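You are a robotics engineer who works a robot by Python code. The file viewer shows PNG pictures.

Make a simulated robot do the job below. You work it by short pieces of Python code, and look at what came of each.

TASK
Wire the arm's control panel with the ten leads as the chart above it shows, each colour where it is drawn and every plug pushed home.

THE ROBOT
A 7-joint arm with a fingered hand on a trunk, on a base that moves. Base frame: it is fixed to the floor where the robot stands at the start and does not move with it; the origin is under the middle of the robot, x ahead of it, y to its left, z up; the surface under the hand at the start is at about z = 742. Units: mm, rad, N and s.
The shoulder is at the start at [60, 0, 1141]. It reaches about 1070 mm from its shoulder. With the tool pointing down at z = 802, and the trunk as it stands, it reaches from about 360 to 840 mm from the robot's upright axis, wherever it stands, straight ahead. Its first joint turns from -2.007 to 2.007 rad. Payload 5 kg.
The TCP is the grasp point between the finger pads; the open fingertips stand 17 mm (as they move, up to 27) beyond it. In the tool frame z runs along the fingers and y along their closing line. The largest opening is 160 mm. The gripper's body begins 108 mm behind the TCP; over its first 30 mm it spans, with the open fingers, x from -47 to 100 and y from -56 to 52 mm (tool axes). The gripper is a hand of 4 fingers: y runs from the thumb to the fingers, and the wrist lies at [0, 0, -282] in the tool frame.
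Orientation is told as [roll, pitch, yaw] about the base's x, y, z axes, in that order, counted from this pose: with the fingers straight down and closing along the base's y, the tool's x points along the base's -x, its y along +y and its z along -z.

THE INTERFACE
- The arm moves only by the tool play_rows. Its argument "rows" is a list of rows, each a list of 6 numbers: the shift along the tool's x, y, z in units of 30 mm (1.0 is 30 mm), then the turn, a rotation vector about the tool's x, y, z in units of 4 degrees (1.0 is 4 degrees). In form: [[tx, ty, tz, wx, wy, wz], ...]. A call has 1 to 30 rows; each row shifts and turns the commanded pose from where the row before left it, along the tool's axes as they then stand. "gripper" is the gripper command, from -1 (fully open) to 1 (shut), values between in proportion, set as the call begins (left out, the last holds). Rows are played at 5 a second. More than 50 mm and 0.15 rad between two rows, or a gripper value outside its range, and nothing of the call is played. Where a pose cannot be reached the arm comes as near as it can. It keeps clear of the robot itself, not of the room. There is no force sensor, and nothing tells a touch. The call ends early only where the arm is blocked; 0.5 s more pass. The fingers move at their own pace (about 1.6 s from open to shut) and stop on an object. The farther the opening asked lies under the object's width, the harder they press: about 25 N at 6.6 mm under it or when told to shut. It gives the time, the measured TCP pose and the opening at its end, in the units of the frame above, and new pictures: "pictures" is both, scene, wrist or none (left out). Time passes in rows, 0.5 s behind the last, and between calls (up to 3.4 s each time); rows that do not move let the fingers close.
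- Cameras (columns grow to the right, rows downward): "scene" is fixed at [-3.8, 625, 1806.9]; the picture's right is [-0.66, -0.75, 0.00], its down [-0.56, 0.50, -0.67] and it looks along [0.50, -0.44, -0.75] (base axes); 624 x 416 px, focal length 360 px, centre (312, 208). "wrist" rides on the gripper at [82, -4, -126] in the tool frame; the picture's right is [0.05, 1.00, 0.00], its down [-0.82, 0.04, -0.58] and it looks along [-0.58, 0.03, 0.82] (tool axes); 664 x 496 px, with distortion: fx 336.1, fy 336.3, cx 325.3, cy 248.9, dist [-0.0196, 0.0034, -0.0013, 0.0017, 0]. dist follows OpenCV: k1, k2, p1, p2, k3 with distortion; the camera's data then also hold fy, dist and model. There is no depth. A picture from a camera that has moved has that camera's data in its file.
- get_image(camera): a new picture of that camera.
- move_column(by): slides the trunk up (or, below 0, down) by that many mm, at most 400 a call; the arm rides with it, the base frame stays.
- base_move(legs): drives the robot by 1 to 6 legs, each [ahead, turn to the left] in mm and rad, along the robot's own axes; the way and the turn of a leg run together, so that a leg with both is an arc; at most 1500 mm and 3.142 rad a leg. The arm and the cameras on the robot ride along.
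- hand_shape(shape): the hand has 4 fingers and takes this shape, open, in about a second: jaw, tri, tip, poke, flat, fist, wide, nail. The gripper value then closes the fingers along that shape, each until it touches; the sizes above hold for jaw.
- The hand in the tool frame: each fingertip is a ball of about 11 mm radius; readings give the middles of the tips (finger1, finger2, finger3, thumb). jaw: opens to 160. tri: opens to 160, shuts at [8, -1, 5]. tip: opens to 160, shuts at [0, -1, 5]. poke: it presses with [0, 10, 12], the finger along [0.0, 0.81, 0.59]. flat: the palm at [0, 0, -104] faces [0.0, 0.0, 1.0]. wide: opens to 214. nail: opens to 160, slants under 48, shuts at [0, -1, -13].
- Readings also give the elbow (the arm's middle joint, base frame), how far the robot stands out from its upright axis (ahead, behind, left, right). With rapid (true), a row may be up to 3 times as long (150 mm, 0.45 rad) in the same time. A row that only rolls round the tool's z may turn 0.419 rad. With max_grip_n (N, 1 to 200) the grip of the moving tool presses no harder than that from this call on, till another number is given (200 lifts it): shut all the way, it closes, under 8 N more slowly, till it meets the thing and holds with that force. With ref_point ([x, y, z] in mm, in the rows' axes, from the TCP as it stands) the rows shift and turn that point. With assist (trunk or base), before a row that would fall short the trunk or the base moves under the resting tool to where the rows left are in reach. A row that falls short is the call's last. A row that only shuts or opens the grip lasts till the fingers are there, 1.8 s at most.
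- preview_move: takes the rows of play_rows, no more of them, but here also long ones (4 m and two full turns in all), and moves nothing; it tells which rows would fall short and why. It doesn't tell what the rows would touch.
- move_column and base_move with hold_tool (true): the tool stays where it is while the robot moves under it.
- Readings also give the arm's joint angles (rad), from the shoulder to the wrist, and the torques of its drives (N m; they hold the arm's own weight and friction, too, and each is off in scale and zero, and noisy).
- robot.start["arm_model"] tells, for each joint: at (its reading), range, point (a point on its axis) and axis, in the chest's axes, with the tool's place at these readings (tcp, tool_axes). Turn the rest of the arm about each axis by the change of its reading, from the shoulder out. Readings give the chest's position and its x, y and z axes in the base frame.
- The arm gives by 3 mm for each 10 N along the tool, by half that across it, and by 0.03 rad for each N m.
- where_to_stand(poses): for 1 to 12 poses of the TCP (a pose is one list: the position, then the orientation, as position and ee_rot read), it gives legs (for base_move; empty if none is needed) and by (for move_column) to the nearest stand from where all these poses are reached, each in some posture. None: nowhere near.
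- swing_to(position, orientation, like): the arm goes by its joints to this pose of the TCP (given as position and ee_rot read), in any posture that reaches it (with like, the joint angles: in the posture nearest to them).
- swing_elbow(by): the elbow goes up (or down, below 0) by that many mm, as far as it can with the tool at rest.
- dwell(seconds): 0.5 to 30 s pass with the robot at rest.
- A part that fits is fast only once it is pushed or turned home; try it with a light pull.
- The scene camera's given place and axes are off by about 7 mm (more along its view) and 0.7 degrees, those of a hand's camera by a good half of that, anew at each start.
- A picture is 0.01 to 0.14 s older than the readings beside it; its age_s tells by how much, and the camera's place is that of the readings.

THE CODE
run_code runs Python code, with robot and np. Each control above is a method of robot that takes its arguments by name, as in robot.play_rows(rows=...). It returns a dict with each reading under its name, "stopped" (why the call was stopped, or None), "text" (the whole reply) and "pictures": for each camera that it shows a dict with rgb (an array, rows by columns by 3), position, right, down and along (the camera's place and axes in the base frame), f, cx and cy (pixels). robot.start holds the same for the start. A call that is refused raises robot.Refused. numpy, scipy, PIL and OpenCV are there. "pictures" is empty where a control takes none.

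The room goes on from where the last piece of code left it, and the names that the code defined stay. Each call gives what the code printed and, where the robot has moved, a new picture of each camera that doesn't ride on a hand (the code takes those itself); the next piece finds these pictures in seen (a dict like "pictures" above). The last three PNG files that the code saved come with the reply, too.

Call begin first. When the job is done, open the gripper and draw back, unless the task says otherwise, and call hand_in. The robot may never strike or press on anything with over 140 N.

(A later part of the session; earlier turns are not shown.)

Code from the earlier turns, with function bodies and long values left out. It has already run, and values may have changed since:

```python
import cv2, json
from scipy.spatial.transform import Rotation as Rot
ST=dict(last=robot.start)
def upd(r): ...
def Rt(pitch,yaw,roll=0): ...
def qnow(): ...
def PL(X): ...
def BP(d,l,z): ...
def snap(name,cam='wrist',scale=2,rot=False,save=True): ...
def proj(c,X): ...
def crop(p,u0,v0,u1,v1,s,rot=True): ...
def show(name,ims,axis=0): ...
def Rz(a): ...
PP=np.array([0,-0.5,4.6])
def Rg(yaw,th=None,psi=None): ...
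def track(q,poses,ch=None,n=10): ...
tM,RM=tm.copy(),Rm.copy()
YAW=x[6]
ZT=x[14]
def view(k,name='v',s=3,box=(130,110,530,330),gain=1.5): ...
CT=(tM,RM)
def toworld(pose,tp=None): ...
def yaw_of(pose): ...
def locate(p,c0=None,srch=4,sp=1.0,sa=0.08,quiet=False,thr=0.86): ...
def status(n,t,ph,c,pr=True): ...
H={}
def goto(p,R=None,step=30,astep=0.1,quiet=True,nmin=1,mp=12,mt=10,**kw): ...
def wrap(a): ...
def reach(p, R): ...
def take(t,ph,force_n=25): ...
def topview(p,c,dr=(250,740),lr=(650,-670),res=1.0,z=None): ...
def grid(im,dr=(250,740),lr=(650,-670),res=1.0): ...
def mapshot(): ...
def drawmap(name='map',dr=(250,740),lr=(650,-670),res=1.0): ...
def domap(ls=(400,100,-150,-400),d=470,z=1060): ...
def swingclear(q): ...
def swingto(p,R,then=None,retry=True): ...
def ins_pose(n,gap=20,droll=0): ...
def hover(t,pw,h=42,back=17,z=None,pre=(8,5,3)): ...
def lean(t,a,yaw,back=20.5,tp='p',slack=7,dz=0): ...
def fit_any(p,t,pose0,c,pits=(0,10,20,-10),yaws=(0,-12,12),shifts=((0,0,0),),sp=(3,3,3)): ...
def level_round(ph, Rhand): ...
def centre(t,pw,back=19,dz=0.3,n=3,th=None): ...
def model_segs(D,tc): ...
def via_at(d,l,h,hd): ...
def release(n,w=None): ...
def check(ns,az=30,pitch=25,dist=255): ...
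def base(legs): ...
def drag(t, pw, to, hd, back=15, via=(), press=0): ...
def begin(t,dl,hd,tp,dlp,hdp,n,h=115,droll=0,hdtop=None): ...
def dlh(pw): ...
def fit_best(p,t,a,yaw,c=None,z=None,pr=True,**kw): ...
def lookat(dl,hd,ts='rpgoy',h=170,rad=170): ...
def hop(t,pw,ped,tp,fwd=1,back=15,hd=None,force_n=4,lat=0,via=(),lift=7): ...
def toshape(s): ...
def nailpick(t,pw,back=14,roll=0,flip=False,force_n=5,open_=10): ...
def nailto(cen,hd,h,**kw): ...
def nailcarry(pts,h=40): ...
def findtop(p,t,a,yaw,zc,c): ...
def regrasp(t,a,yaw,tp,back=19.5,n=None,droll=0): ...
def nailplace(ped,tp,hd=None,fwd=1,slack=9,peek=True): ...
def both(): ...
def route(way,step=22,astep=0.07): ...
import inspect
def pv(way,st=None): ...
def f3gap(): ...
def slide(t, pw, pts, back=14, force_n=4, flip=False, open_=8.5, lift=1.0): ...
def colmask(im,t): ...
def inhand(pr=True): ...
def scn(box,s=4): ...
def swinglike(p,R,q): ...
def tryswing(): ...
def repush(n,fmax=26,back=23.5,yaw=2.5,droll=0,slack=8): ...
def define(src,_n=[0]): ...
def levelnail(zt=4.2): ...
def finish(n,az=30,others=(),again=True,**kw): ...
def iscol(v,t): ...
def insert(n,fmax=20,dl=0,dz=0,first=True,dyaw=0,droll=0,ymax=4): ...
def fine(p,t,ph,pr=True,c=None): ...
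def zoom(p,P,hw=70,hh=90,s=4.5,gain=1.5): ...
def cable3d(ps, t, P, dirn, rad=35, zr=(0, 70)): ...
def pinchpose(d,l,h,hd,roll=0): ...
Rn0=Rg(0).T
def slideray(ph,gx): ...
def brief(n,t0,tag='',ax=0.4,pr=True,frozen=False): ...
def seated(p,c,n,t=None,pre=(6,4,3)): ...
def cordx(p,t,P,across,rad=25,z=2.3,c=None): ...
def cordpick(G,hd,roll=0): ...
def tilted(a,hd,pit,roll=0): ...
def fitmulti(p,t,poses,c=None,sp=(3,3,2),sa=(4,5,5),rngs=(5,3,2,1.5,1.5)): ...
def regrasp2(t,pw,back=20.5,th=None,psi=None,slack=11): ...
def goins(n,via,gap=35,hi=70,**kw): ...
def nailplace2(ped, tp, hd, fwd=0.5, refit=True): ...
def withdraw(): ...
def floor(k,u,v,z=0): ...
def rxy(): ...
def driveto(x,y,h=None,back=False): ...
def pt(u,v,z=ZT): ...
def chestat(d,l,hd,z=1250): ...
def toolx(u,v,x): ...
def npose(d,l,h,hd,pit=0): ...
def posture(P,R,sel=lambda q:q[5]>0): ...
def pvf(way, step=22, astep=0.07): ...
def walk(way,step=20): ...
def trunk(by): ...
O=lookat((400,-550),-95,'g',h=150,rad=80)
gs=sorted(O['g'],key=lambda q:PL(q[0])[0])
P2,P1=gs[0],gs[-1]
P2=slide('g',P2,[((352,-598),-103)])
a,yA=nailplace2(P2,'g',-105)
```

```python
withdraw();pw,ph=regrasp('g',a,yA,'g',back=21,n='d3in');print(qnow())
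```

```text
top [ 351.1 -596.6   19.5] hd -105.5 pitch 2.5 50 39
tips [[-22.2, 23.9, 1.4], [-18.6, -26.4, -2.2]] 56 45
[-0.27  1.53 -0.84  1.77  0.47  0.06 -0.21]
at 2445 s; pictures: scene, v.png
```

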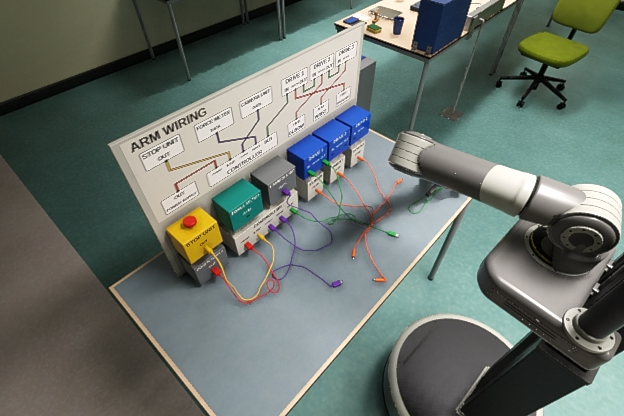

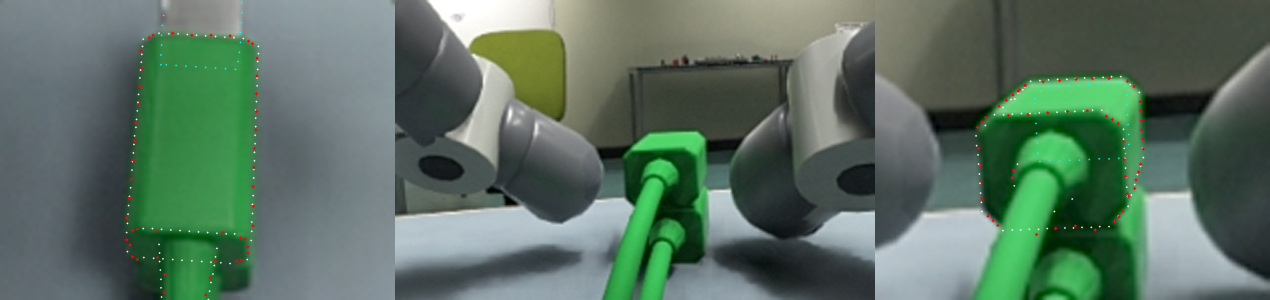

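```python
take('g',ph);goto(*via_at(380,-580,130,-100));upd(robot.swing_elbow(by=200));print(qnow())
walk([via_at(470,-500,210,-55),via_at(550,-390,200,-12)])
goins('d3in',[via_at(575,-362,185,-3)])
```

```text
opening 13.5
hand d [ 0.6 -1.1  0.4  1.6 -0.3  1.4] sd [0.5 0.1 0.1 0.7 0.2 0.3] n 45 35 mad 0.24 tips [[-21.5, 15.1, -0.0], [-21.1, -17.4, -0.9], [-6.7, 95.7, 29.3]]
[ 0.15  0.95 -0.31  1.92 -1.73  0.57  1.14]
0 [ 0.51  0.65  0.06  2.21 -2.86  0.63  1.3 ] [ 185. -266. 1514.]
1 [ 1.35  1.05  0.96  2.12 -2.8   0.43  0.13] [  40. -459. 1404.]
elbow [ 1.3   1.1   0.94  2.03 -2.75  0.27  0.04]
q [ 1.03  1.15  0.83  1.72 -2.36  0.11 -0.2 ]
hand d [-1.7 -0.  -0.3  1.6 -2.1  0.1] sd [0.5 0.1 0.1 0.7 0.2 0.3] n 44 35 mad 0.14 tips [[-19.2, 15.6, 0.0], [-18.6, -16.1, -0.8], [-3.8, 96.5, 26.4]]
nloc 46 tip rel socket (in,left,up) [-36.18   0.01   2.72] roll,pitch,yaw [ 1.6  2.1 -0.2]
fine 24.5 45 36 (0, 0) dyaw -0.0 tip shift [-0.2 -0.   0. ] tips [[-19.0, 15.6, -0.1], [-18.5, -16.1, -0.8]]
fine 24.5 45 36 (-2.5, 0) dyaw -0.0 tip shift [-0.2 -0.   0. ] tips [[-19.0, 15.6, -0.1], [-18.5, -16.1, -0.8]]
tip rel socket (in,left,up) [-36.35  -0.02   2.74] roll,pitch,yaw [ 1.7  2.  -0.2]
f3 42.686012871153025
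at 2464 s; pictures: scene, v.png
```

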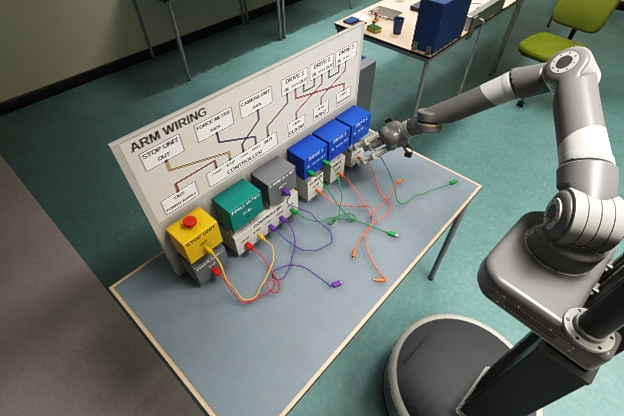

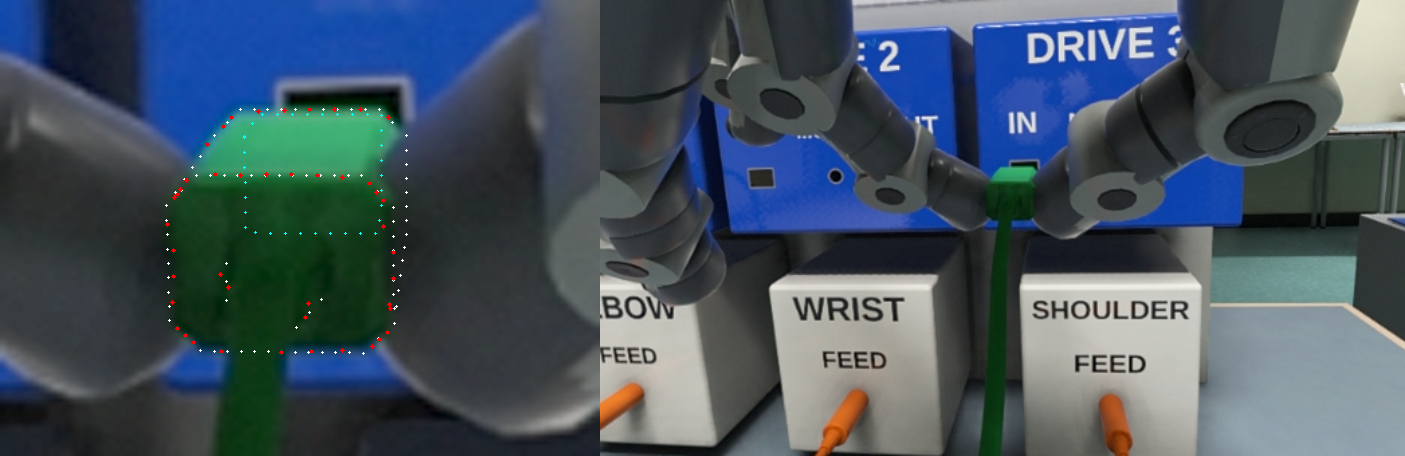

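```python
H['ph']=slideray(H['ph'],-19.8);finish('d3in',az=-25,dyaw=1.0,ymax=4)
```

```text
s tip [-9.2  0.5 -0.8] py [0.1 1. ] F 0 lag -0.3 gx -19.8 f3 18 n 44
3 tip [-1.1  0.   1. ] py [0.6 0.9] F -1 lag -0.2 gx -19.8 f3 9 n 41
4 tip [-0.5  0.3 -0.7] py [-0.2  1.1] F -2 lag 0.4 gx -19.8 f3 9 n 40
5 tip [-0.4  0.3 -0.6] py [-0.2  1.1] F -1 lag 0.5 gx -19.8 f3 9 n 40
6 tip [ 1.6 -0.4 -0.1] py [1.1 1.1] F 0 lag 0.5 gx -19.8 f3 7 n 39
7 tip [ 3.3 -0.2  0.5] py [0.4 1. ] F -3 lag 0.1 gx -19.7 f3 5 n 37
8 tip [5.5 0.2 0.1] py [-0.8  2.4] F -3 lag 0.1 gx -19.6 f3 4 n 38
9 tip [ 6.4  0.9 -0. ] py [-0.5  3.9] F -6 lag -1.1 gx -19.6 f3 5 n 38
10 tip [7.2 0.4 0.2] py [-0.9  4.5] F -8 lag -2.1 gx -19.3 f3 5 n 38
11 tip [7.3 0.7 0.1] py [-0.4  5.6] F -11 lag -3.7 gx -18.8 f3 7 n 41
12 tip [9.4 0.8 0. ] py [-0.6  4.7] F -14 lag -3.8 gx -18.7 f3 4 n 38
13 tip [9.6 0.8 0. ] py [-0.6  4.5] F -16 lag -5.5 gx -18.5 f3 4 n 38
14 tip [11.1  0.6  0.1] py [-0.9  4. ] F -15 lag -5.6 gx -18.0 f3 2 n 37
15 tip [11.1  0.6  0.2] py [-0.4  3.7] F -21 lag -7.3 gx -18.4 f3 1 n 37
d3in op 11.5 push (N,mm) [(1, 0.1), (5, 0.2), (10, 0.6), (17, 0.9), (17, 1.3), (23, 1.9), (25, 2.0), (29, 2.5)] f3 3
d3in seated d [-0.3 -0.3  0.2 -0.2 -0.3  0.7] sd 0.3 42 37
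at 2497 s; pictures: scene, rp.png, v.png
```

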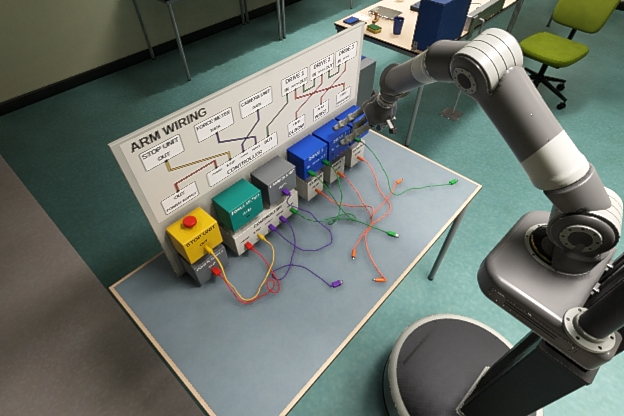

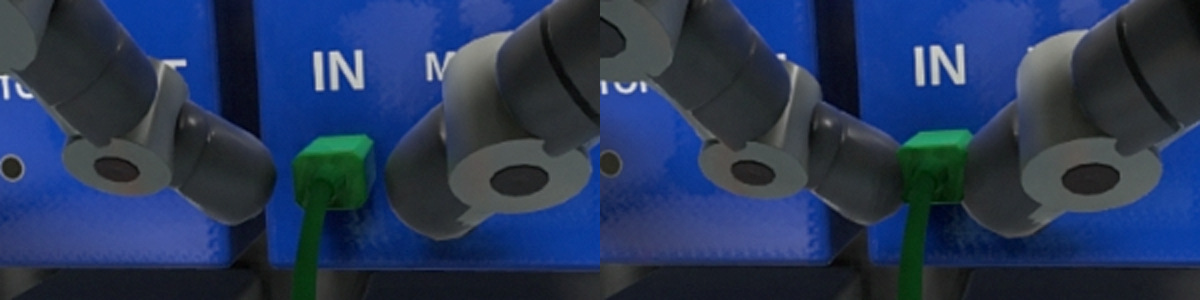

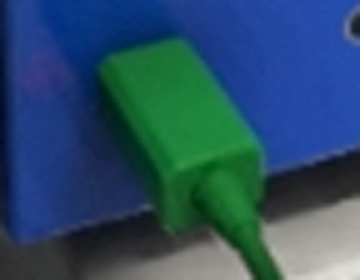

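```python
goto(ST['cmd'][0]+BP(-120,0,20));O=lookat((385,-180),-120,'g',h=130,rad=60);T1=O['g'][0];print(qnow())
goto(BP(387,-180,ZT+100),Rt(0,YAW-160));T1=slide('g',T1,[((335,-188),-175),((312,-175),-195)]);print(qnow())
goto(ST['cmd'][0]+[0,0,60]);O=lookat((358,-580),-104,'g',h=130,rad=60);P2=O['g'][0]
goto(BP(356,-582,ZT+100),Rt(0,YAW-104));nailpick('g',P2,back=15,force_n=8);inhand()
```

```text
plug g [ 372.6 -181.6    7.1] hd -161.8 n 39 33
[-0.32  0.74 -0.55  2.21 -1.68 -0.68  2.48]
STOPPED None ['out of reach, approached as far as the arm can: row 6 (row 6: joint 7 at its end (1 is at the shoulder); short by 4.0 mm and 0.087 rad)']
at [ 389.11 -179.12  853.  ] err [ 2.11  0.88 11.95] q [-0.58  0.9  -0.77  2.18 -1.58 -0.76  3.  ]
Traceback (most recent call last):
  File "code263", line 2, in <module>
    goto(BP(387,-180,ZT+100),Rt(0,YAW-160));T1=slide('g',T1,[((335,-188),-175),((312,-175),-195)]);print(qnow())
    ~~~~^^^^^^^^^^^^^^^^^^^^^^^^^^^^^^^^^^^
  File "code64", line 31, in goto
    if ST['bad']: raise Exception('move fell short')
                  ^^^^^^^^^^^^^^^^^^^^^^^^^^^^^^^^^^
Exception: move fell short
at 2506 s; pictures: scene, s.png
```

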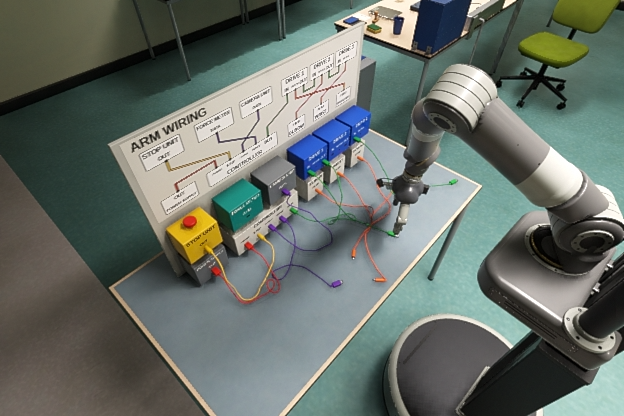

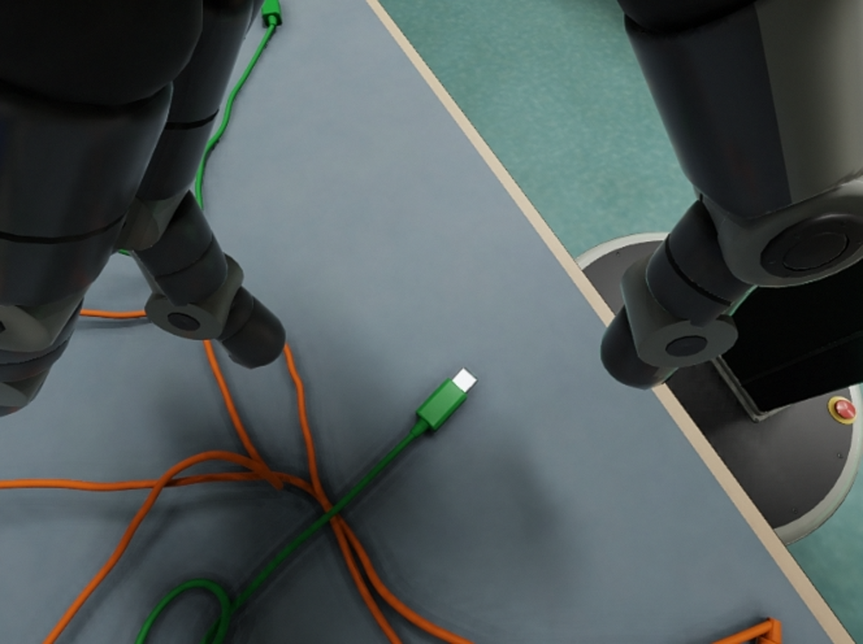

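```python
def upright(dl,hd,h=100):
    P=BP(*dl,ZT+h);R=Rt(0,YAW+hd);q=qnow();tr=track(q,[(P,R)])
    if q[5]>0.05 and tr and tr[0]>0.3 and abs(tr[2][-1][2])<0.6 and tr[2][-1][5]>0: return goto(P,R)
    for up in(230,330):
        t=ST['cmd'][0];d=PL(t);goto(BP(min(d[0],430),d[1],max(d[2],ZT+up)),mt=-18)
        try: posture(BP(min(dl[0],430),dl[1],ZT+up),R);break
        except Exception as e: print('retry',str(e)[:60])
    else: raise Exception('no posture')
    goto(P,R)
upright((387,-180),-160);T1=slide('g',T1,[((335,-188),-175),((312,-175),-195)]);print(qnow())
goto(ST['cmd'][0]+[0,0,60]);O=lookat((358,-580),-104,'g',h=130,rad=60);P2=O['g'][0]
upright((356,-582),-104);nailpick('g',P2,back=15,force_n=8);inhand()
```

```text
STOPPED None ['out of reach, approached as far as the arm can: row 1 (row 1: joint 7 at its end (1 is at the shoulder); short by 27.0 mm and 0.0 rad)']
at [ 390.11 -180.12  856.7 ] err [   1.     -1.01 -114.35] q [-0.61  0.91 -0.81  2.19 -1.56 -0.8   3.01]
Traceback (most recent call last):
  File "code264", line 10, in <module>
    upright((387,-180),-160);T1=slide('g',T1,[((335,-188),-175),((312,-175),-195)]);print(qnow())
    ~~~~~~~^^^^^^^^^^^^^^^^^
  File "code264", line 5, in upright
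    t=ST['cmd'][0];d=PL(t);goto(BP(min(d[0],430),d[1],max(d[2],ZT+up)),mt=-18)
                           ~~~~^^^^^^^^^^^^^^^^^^^^^^^^^^^^^^^^^^^^^^^^^^^^^^^
  File "code64", line 31, in goto
    if ST['bad']: raise Exception('move fell short')
                  ^^^^^^^^^^^^^^^^^^^^^^^^^^^^^^^^^^
Exception: move fell short
at 2507 s; pictures: scene
```

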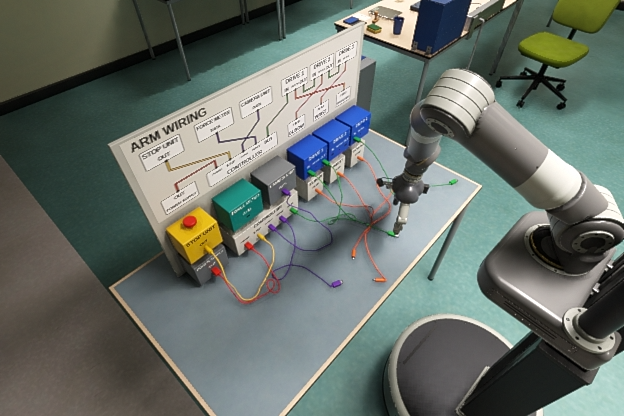

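```python
goto(ST['cmd'][0],Rt(0,YAW-100));print(qnow())
upright((387,-180),-160);T1=slide('g',T1,[((335,-188),-175),((312,-175),-195)]);print(qnow())
goto(ST['cmd'][0]+[0,0,60]);O=lookat((358,-580),-104,'g',h=130,rad=60);P2=O['g'][0]
upright((356,-582),-104);nailpick('g',P2,back=15,force_n=8);inhand()
```

```text
[-0.68  0.94 -0.83  2.14 -1.7  -0.79  2.4 ]
swung [ 0.02  0.41 -0.04  2.18 -0.14  0.64  0.9 ]
plug g [ 375.3 -182.7    7.5] hd -161.2 n 55 47
slide opening 9.5
plug g [ 314.3 -174.9    8.5] hd 171.5 n 53 48
[ 0.05  0.81 -0.03  2.28  0.36  0.07  1.29]
plug g [ 349.4 -597.4    6.6] hd -104.3 n 37 30
plug g [ 352.7 -595.     7.7] hd -104.3 n 60 52
nail h [14.3 11.3 13.4] F 5 opening 11.5
in hand rpy [   0.8    1.5 -104.7] tips [[-14.9, 16.4, 4.4], [-14.2, -16.9, 6.1]] op 11.5
at 2544 s; pictures: scene, v.png, s.png
```

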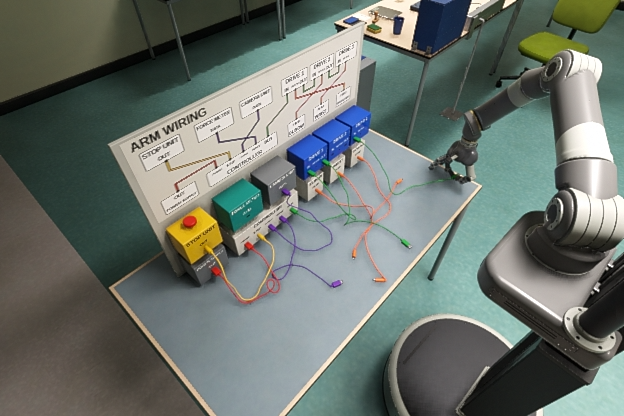

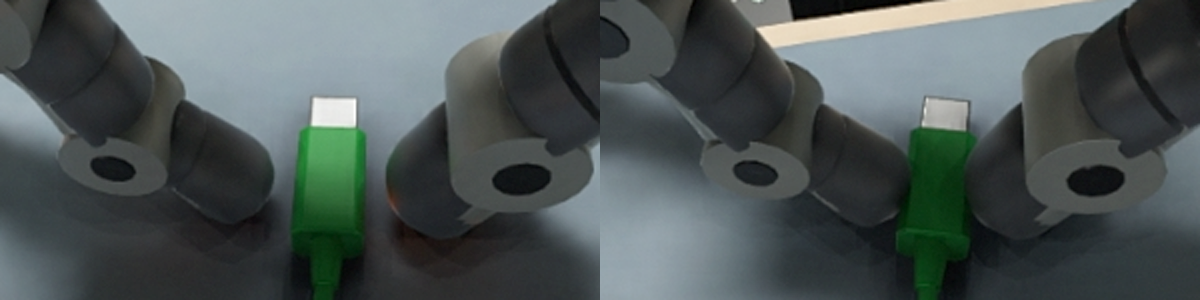

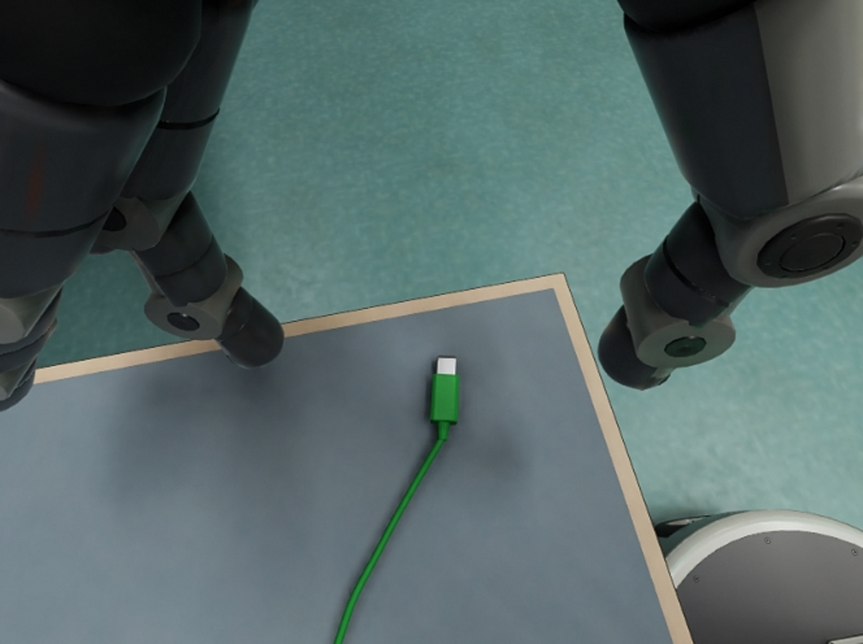

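```python
walk([nailto(BP(*dl,0),hd,h) for dl,hd,h in(((285,-510),-135,50),((262,-380),-170,50),((300,-270),-195,50),((358,-200),-205,42))],step=16);inhand();view('g','v',1.3,(0,0,664,496),1.2)
```

```text
0 [ 0.92  0.96  0.13  1.85 -0.42  0.41  0.06] [ 152. -403. 1419.]
1 [ 0.64  0.86  0.    2.18 -0.02  0.13  0.64] [ 203. -328. 1454.]
2 [ 0.33  0.84 -0.02  2.25  0.35  0.06  1.03] [ 252. -245. 1458.]
3 [ 0.04  0.88 -0.09  2.15  0.52  0.14  1.24] [ 283. -160. 1444.]
in hand rpy [  1.9   3.2 155. ] tips [[-14.9, 16.5, 4.7], [-14.1, -16.9, 7.1]] op 11.5
at 2552 s; pictures: scene, v.png
```

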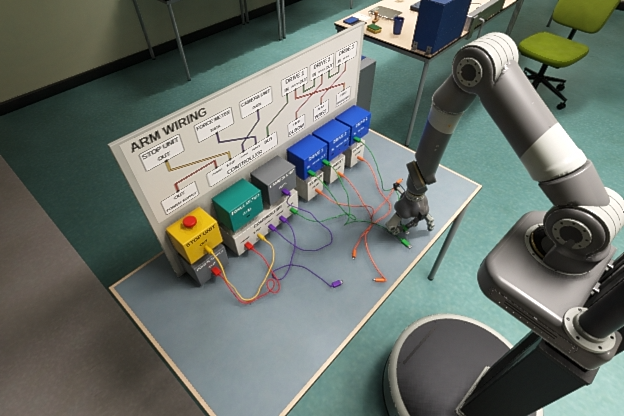

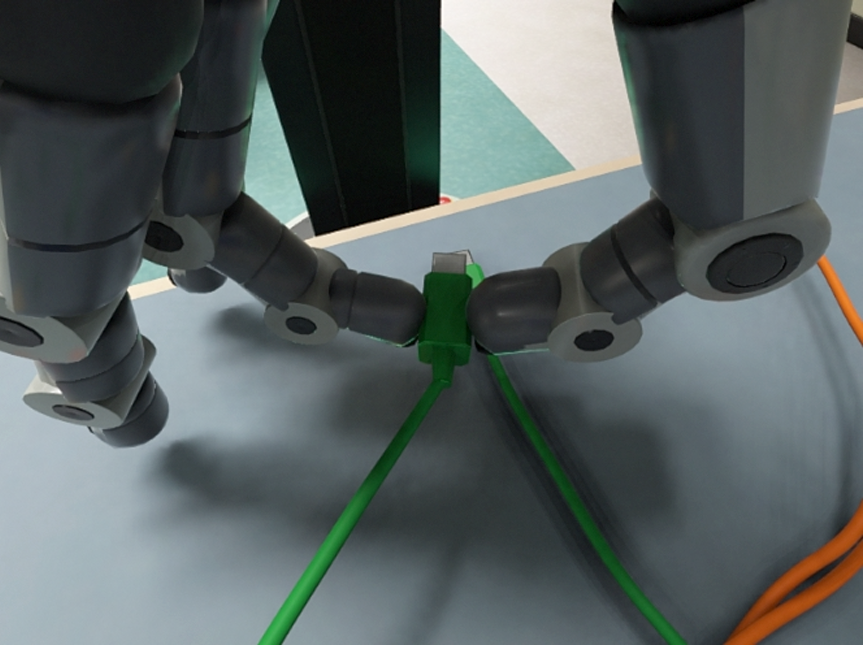

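```python
a,yA=nailplace2(T1,'g',146)
```

```text
plug g [ 315.6 -174.7    7.7] hd 172.0 n 53 42
at 2559 s; pictures: scene, pl.png
```

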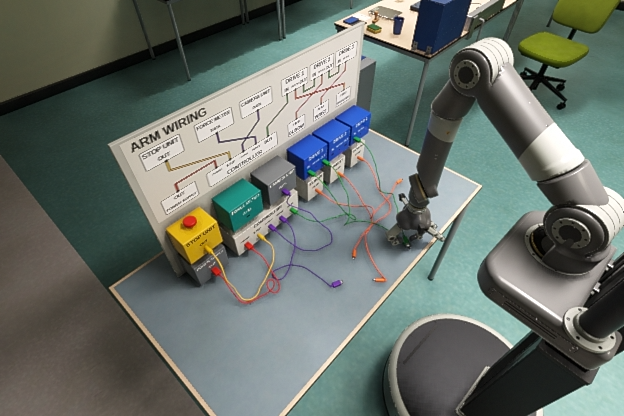

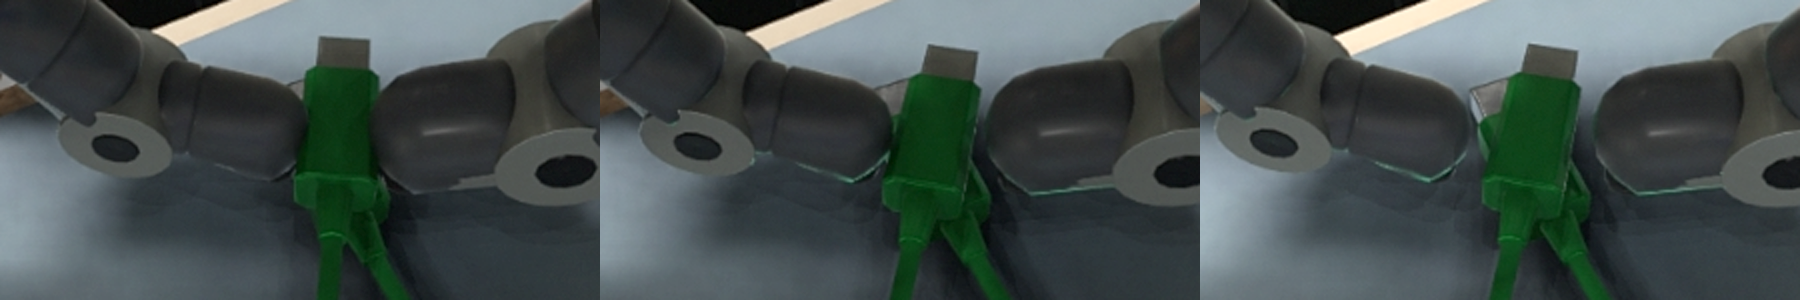

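```python
define(inspect.getsource(swingclear).replace("min(50,","min(100,"))
withdraw();pw,ph=regrasp('g',a,yA-9,'g',back=21.5,n='d2out');print(qnow())
```

```text
top [ 320.  -169.2   19.8] hd 139.3 pitch 2.4 52 45
tips [[-21.6, 24.8, 1.5], [-21.5, -24.8, -0.5]] 56 41
[ 0.07  1.31 -0.21  1.43 -0.04  1.53  1.2 ]
at 2571 s; pictures: scene, v.png
```

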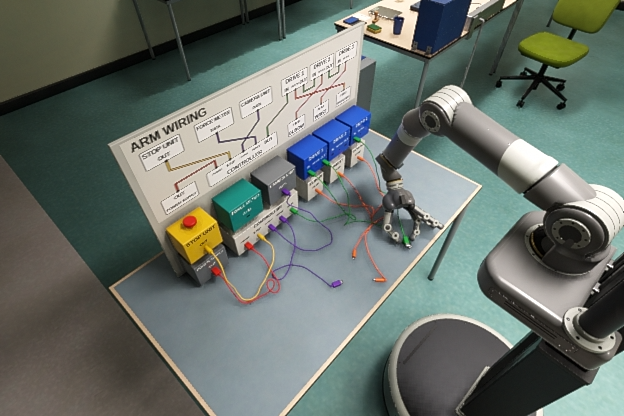

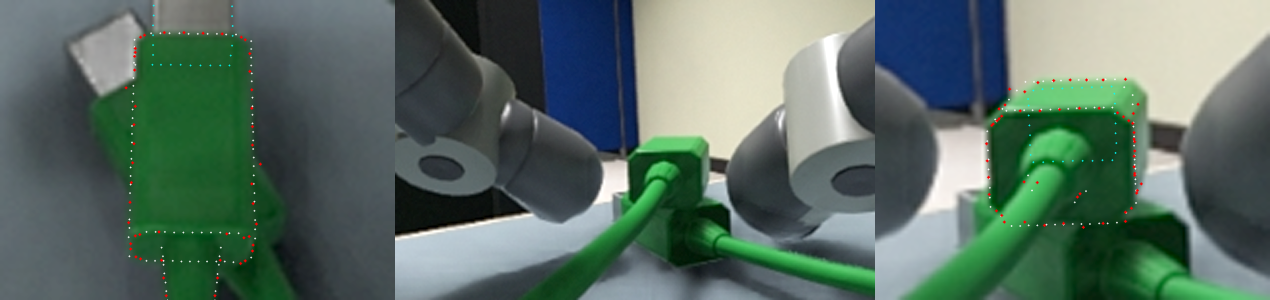

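```python
import inspect
both()
```

```text
at 2571 s; pictures: v.png
```

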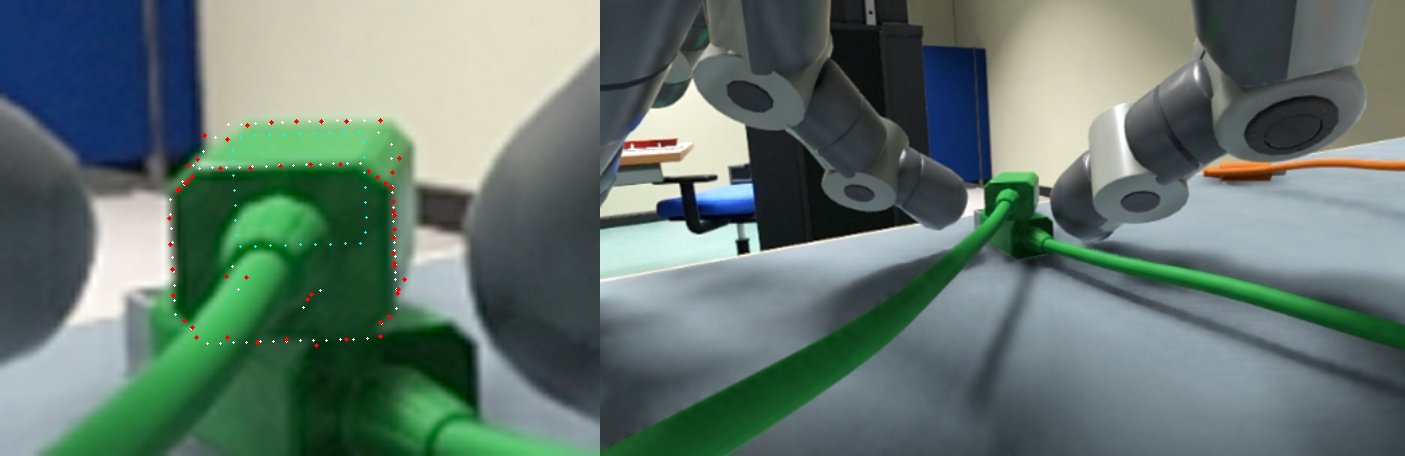

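```python
take('g',ph)
both()
goto(ST['cmd'][0]+[0,0,50],mt=-5)
w=toworld(H['ph'],ST['cmd']);print(PL(w[0]),wrap(yaw_of(w)-YAW),qnow(),PL(ST['last']['elbow']))
show('s',[scn((150,60,560,330),3)],1)
```

```text
opening 13.4
hand d [-4.5  1.6 -3.9  4.7 14.3  0.1] sd [0.6 0.1 0.1 0.7 0.2 0.3] n 36 26 mad 0.19 tips [[-19.0, 15.6, 5.3], [-19.3, -17.1, 6.3], [-11.2, 103.7, 32.2]]
[ 319.71 -173.81  835.43] 143.93391987155042 [ 0.06  1.1  -0.22  1.57 -0.11  1.6   1.19] [ 319.27 -176.95 1366.4 ]
at 2576 s; pictures: scene, v.png, s.png
```

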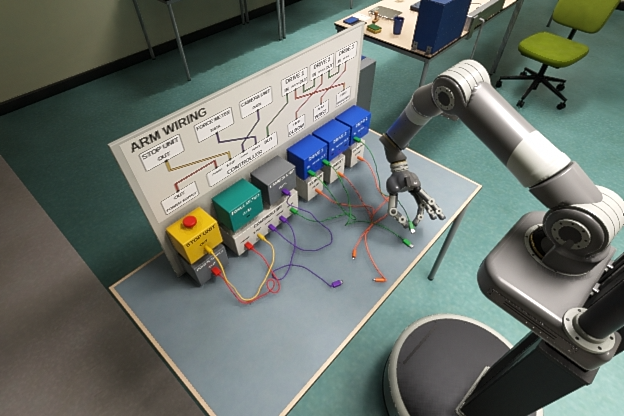

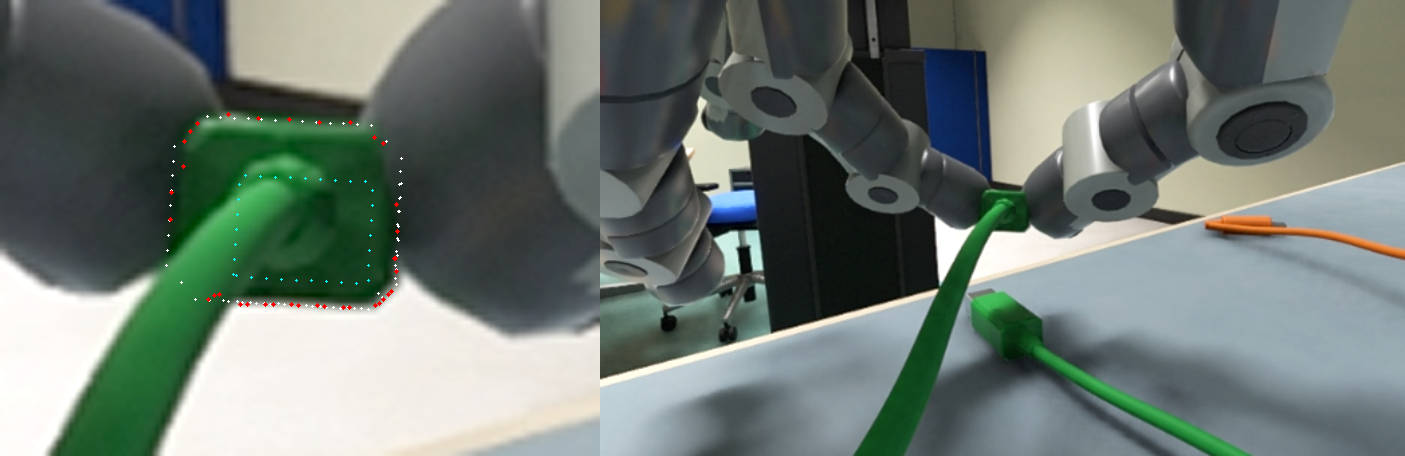

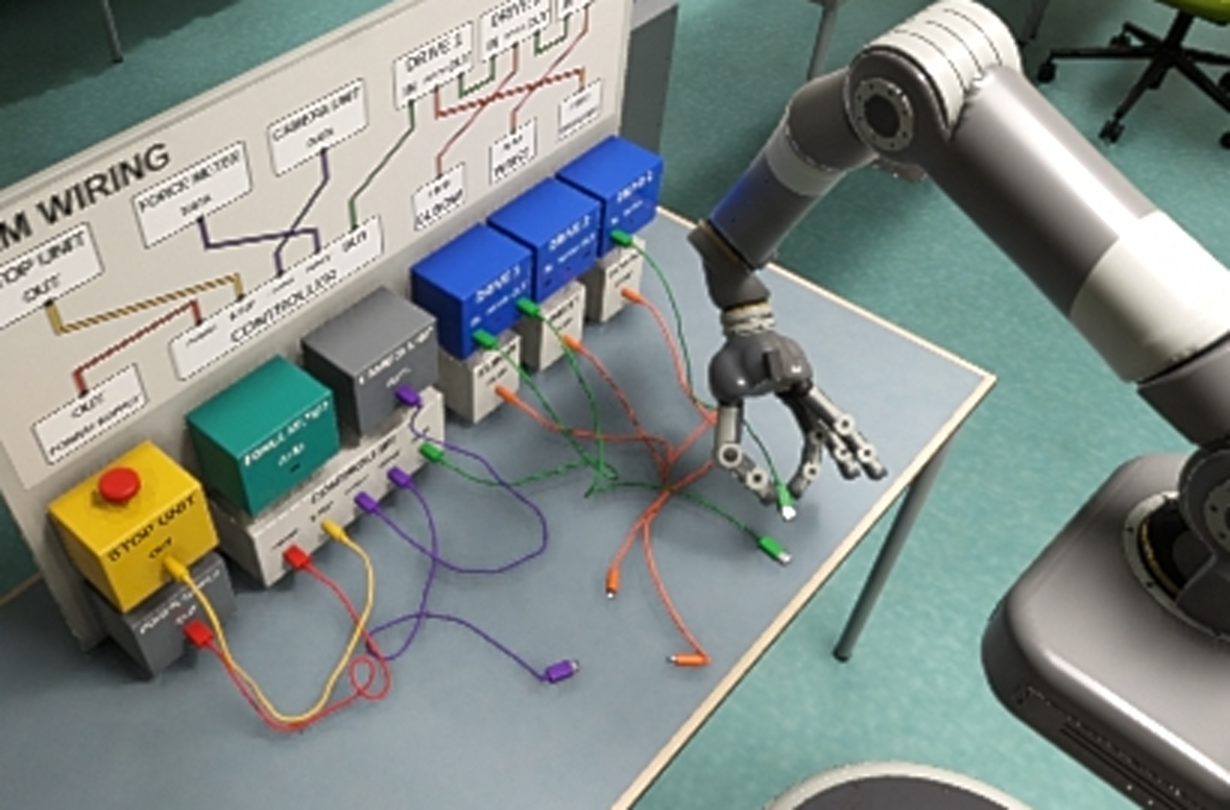

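```python
p=snap('g',save=False)
Rn0_=Rg(0).T@Rz(0)
print(H['ph'],ph)
show('v',[view('g',None,5,(270,190,400,290),1.2)],1)
```

```text
(array([-4.04, -0.31, 23.59]), array([[-0.47, -0.03, -0.88],
       [-0.03,  1.  , -0.01],
       [ 0.88,  0.02, -0.47]])) (array([-14.11,  -1.58,  21.23]), array([[-0.68,  0.04, -0.74],
       [-0.03,  1.  ,  0.08],
       [ 0.74,  0.07, -0.67]]))
at 2576 s; pictures: v.png
```

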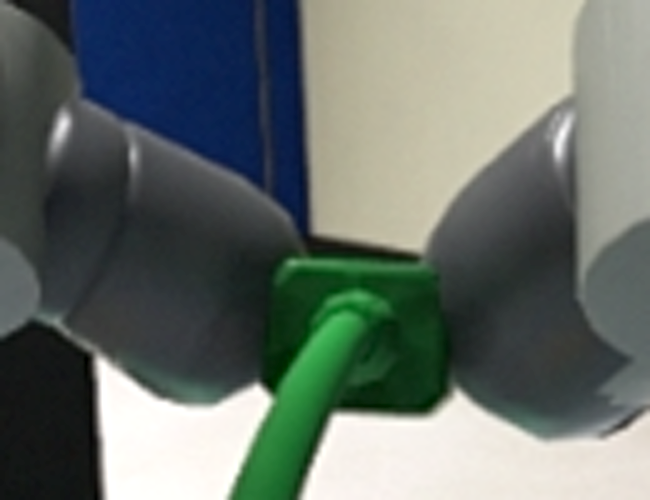

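```python
print(Rn0,PP,CT,tM)
q_=fit_any(p,'g',(PP+Rn0@[20,0.5,-0.4],Rn0),CT,pits=(0,-8,-16,-24,8),yaws=(0,-5,5))
o1=ST['ov'].copy()
q2=fine(p,'g',q_,pr=3)
w=toworld(q2,ST['cmd']);print(PL(w[0]),(Rot.from_matrix(Rz(YAW).T@w[1]).as_euler('xyz',degrees=True)*[1,-1,1]).round(1))
show('v',[o1,ST['ov']],1)
```

```text
[[-0.68  0.   -0.73]
 [-0.1   0.99  0.09]
 [ 0.73  0.13 -0.68]] [ 0.  -0.5  4.6] (array([  81.43,   -3.09, -121.93]), array([[ 0.05, -0.81, -0.58],
       [ 1.  ,  0.04,  0.02],
       [ 0.01, -0.58,  0.81]])) [  81.43   -3.09 -121.93]
any [  -5.7   -2.3 -719.9] rpy [ 169.4   55.8 -167.2] 40 33 tips [[-18.9, 16.5, 4.7], [-16.1, -16.1, 5.5]]
fine 25.5 41 36 (5, -2) dyaw 0.4 tip shift [-0.4  0.2 -0. ] tips [[-18.3, 16.5, 4.7], [-15.8, -16.1, 5.5]]
fine 24.7 40 35 (5, 0) dyaw 0.3 tip shift [-0.2  0.1 -0. ] tips [[-18.6, 16.5, 4.7], [-16.0, -16.1, 5.5]]
fine 23.8 40 34 (0, 0) dyaw 0.1 tip shift [-0.2  0.  -0. ] tips [[-18.7, 16.5, 4.7], [-16.0, -16.1, 5.5]]
[ 322.19 -172.38  837.94] [  4.1  -9.8 138.6]
at 2576 s; pictures: v.png
```

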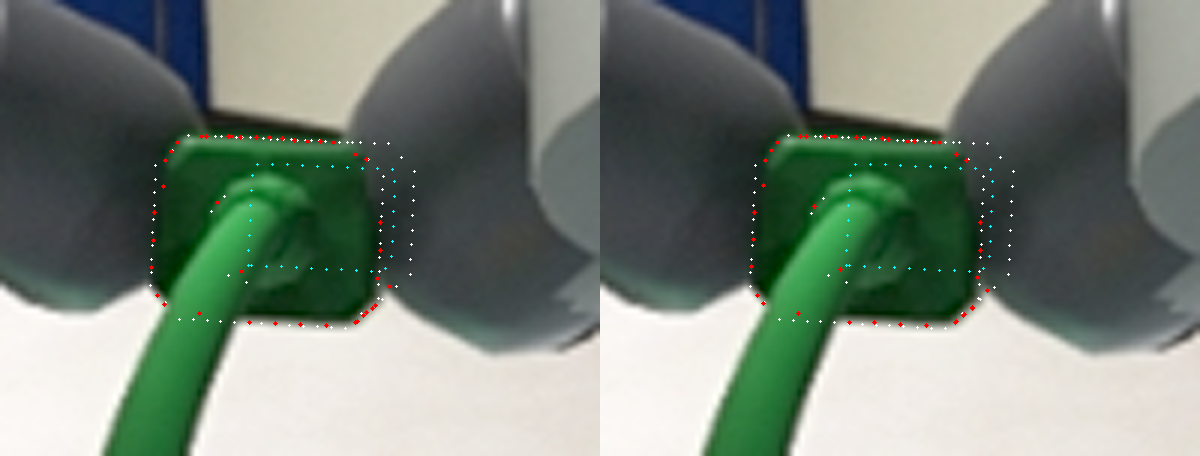

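```python
T=np.array(p['tips']);print(T)
im,*rest=crop(p,270,180,400,290,7);print(rest)
for k in (1,3):
    u=proj(CT,T[k]);r=336*11/np.linalg.norm(T[k]-CT[0]);print(u,r)
```

```text
[[ 30.7  94.9   3.5]
 [ -0.2  15.9   4.7]
 [-30.   99.4   2.4]
 [ -0.1 -16.8   3.2]]
[<function crop.<locals>.<lambda> at 0x7f433b159c60>]
[361.2  235.06] 24.339274413164265
[287.94 233.5 ] 24.643902780767668
at 2576 s; pictures: none, as the robot has not moved
```

```python
im,m_=crop(p,255,190,395,290,7)
for k in (1,3):
    u=m_(proj(CT,T[k]));r=7*336*11/np.linalg.norm(T[k]-CT[0]);cv2.circle(im,tuple(int(x) for x in u),int(r),(255,255,0),1);cv2.circle(im,tuple(int(x) for x in u),3,(255,0,0),-1)
show('v',[(255*np.clip(im[::-1,::-1]/255*1.3,0,1)**0.8).astype(np.uint8)],1)
```

```text
at 2576 s; pictures: v.png
```

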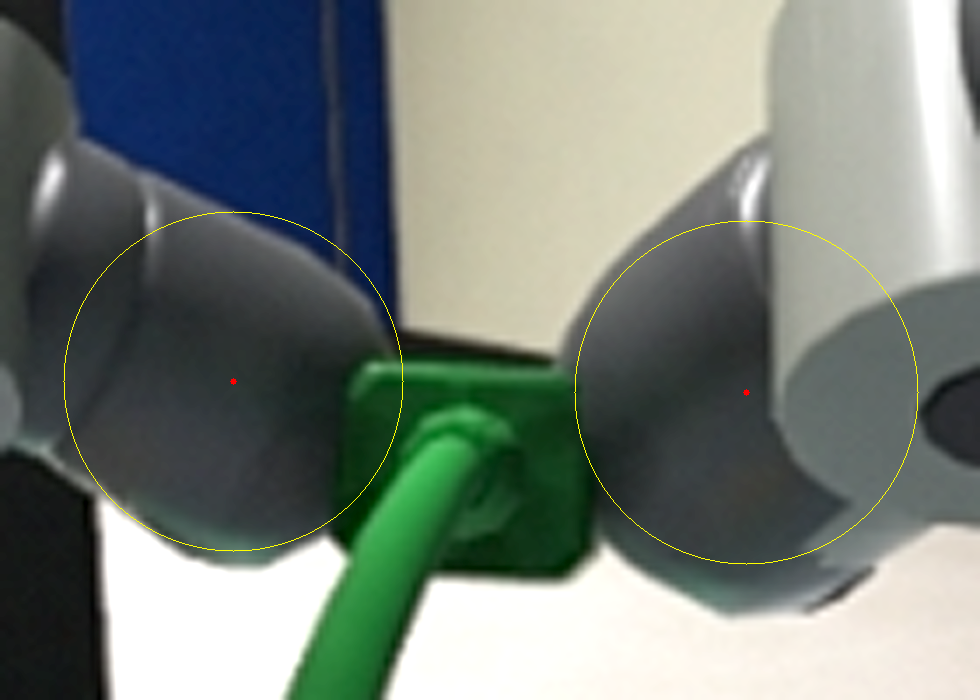

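```python
H['ph']=q2
walk([via_at(370,-215,120,100),via_at(430,-260,150,55),via_at(500,-290,175,15)])
p=snap('g',save=False);H['ph']=fine(p,'g',H['ph'],pr=2);both()
```

```text
0 [ 0.38  1.16 -0.22  1.51  0.17  1.79  1.19] [ 291. -290. 1347.]
1 [ 0.46  1.   -0.32  1.86  0.83  1.58  1.36] [ 252. -309. 1405.]
2 [ 0.3   0.86 -0.35  2.2   1.66  1.37  1.45] [ 251. -252. 1451.]
fine 22.1 42 33 (0, 0) dyaw 0.1 tip shift [ 2.1  0.3 -0.2] tips [[-20.4, 16.3, 4.7], [-17.9, -16.3, 5.7]]
fine 21.3 41 32 (0, 2) dyaw 0.2 tip shift [ 2.4  0.4 -0.2] tips [[-20.7, 16.3, 4.7], [-18.2, -16.3, 5.7]]
at 2584 s; pictures: scene, v.png
```

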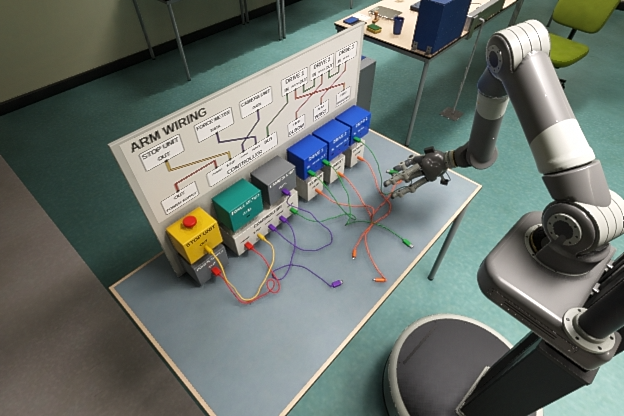

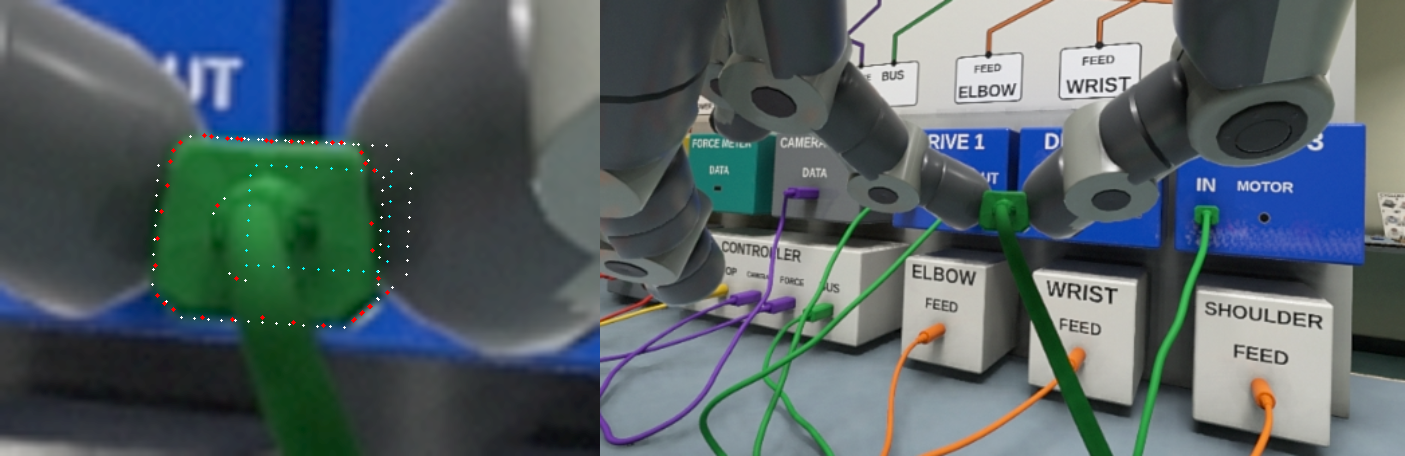

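```python
goins('d2out',[via_at(575,-305,185,-3)])
T=(np.array(ST['last']['fingertips'])[[1,3]]-H['ph'][0])@H['ph'][1];print(T.round(1))
```

```text
q [ 0.11  0.94 -0.28  1.87  2.17  0.96  1.79]
hand d [-0.8 -0.2 -0.1  0.1 -0.1  0. ] sd [0.5 0.1 0.  0.6 0.2 0.5] n 39 32 mad 0.17 tips [[-19.6, 16.5, 4.8], [-17.1, -16.2, 5.8], [-14.8, 101.3, 30.2]]
nloc 51 tip rel socket (in,left,up) [-35.56  -0.74   3.11] roll,pitch,yaw [ 0.3  0.2 -0.4]
fine 21.8 39 32 (0, 0) dyaw -0.0 tip shift [-0.1 -0.   0. ] tips [[-19.5, 16.5, 4.8], [-17.0, -16.2, 5.8]]
fine 21.8 39 32 (-2.5, 0) dyaw -0.1 tip shift [-0.1 -0.   0. ] tips [[-19.5, 16.5, 4.8], [-17.0, -16.2, 5.7]]
tip rel socket (in,left,up) [-35.67  -0.75   3.11] roll,pitch,yaw [ 0.3  0.2 -0.4]
f3 51.78003892583297
[[-19.5  16.5   4.8]
 [-17.  -16.2   5.8]]
at 2588 s; pictures: scene, v.png
```

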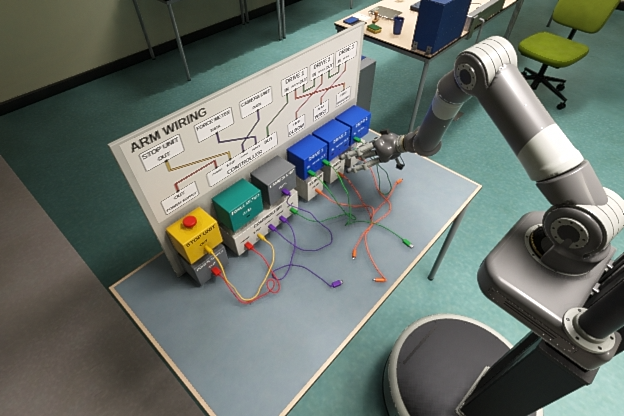

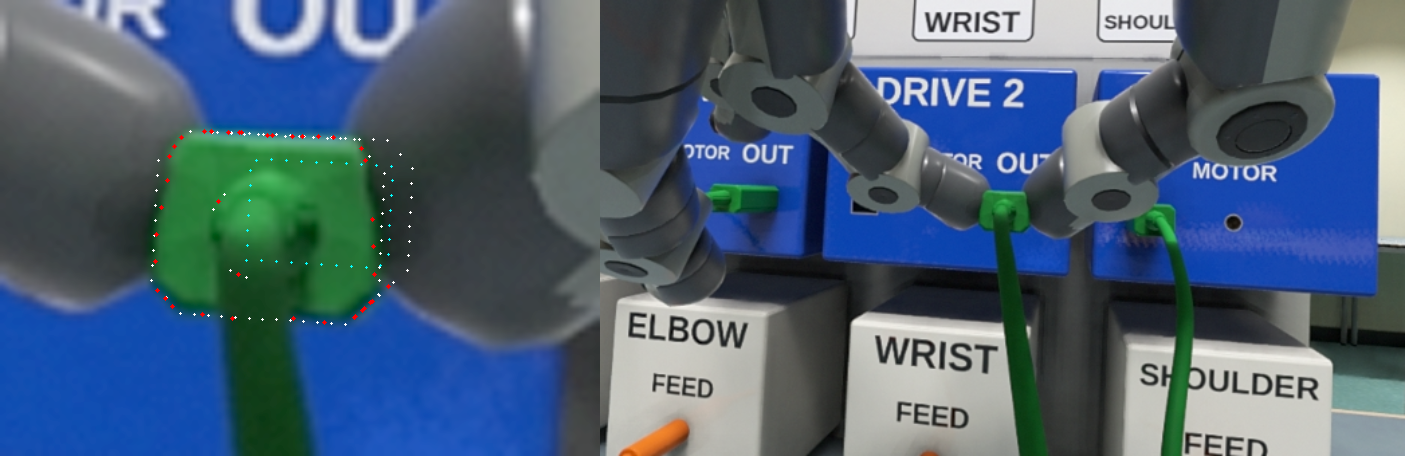

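```python
finish('d2out',az=-25,dyaw=1.0,ymax=3,others=['d3in'])
```

```text
s tip [-8.8  0.   0.9] py [-0.1  1.5] F 0 lag -0.4 gx -18.2 f3 28 n 46
JAM at the mouth
NOT HOME False
at 2593 s; pictures: scene, v.png
```

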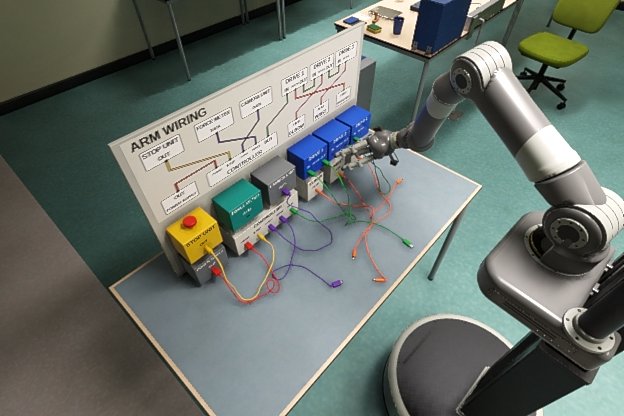

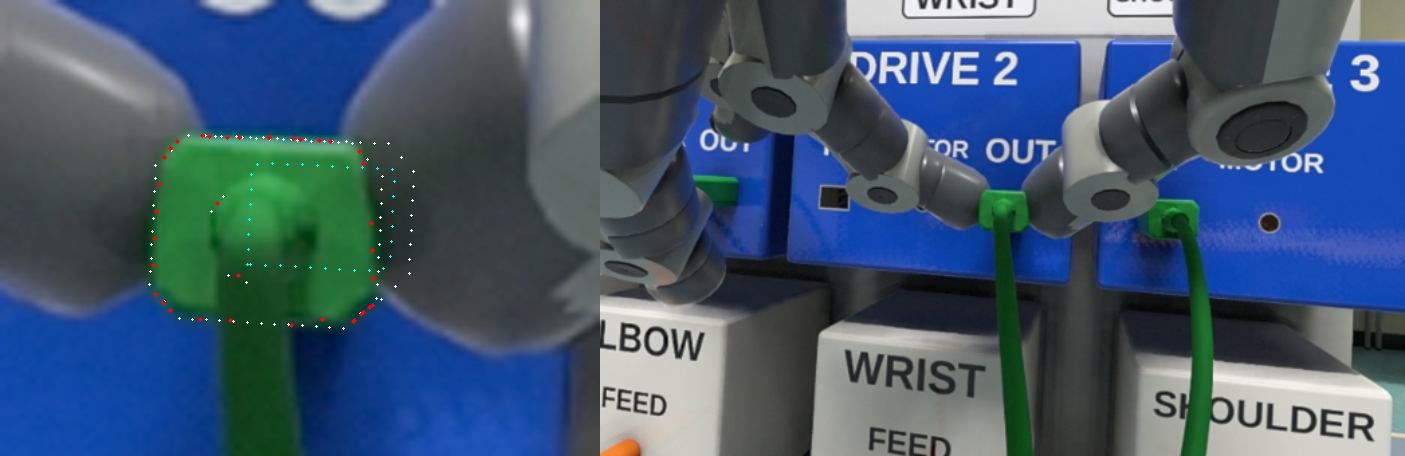

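```python
print(ST['lag']);p=snap('g',save=False);H['c']=locate(p,quiet=True);status('d2out','g',H['ph'],H['c'])
print(((np.array(p['tips'])[[1,3]]-H['ph'][0])@H['ph'][1]).round(1))
for gx in (-20,-22): status('d2out','g',slideray(H['ph'],gx),H['c'])
show('v',[view('g',None,12,(295,215,355,265),1.5)],1)
```

```text
-5.5848601539938905
tip rel socket (in,left,up) [-7.7  -0.13  0.35] roll,pitch,yaw [-0.2  0.1  1. ]
[[-19.2  16.4   4.6]
 [-16.6 -15.4   4.9]]
tip rel socket (in,left,up) [-5.58  0.2   0.26] roll,pitch,yaw [-0.2  0.1  1. ]
tip rel socket (in,left,up) [-3.58  0.51  0.17] roll,pitch,yaw [-0.2  0.1  1. ]
at 2593 s; pictures: v.png
```

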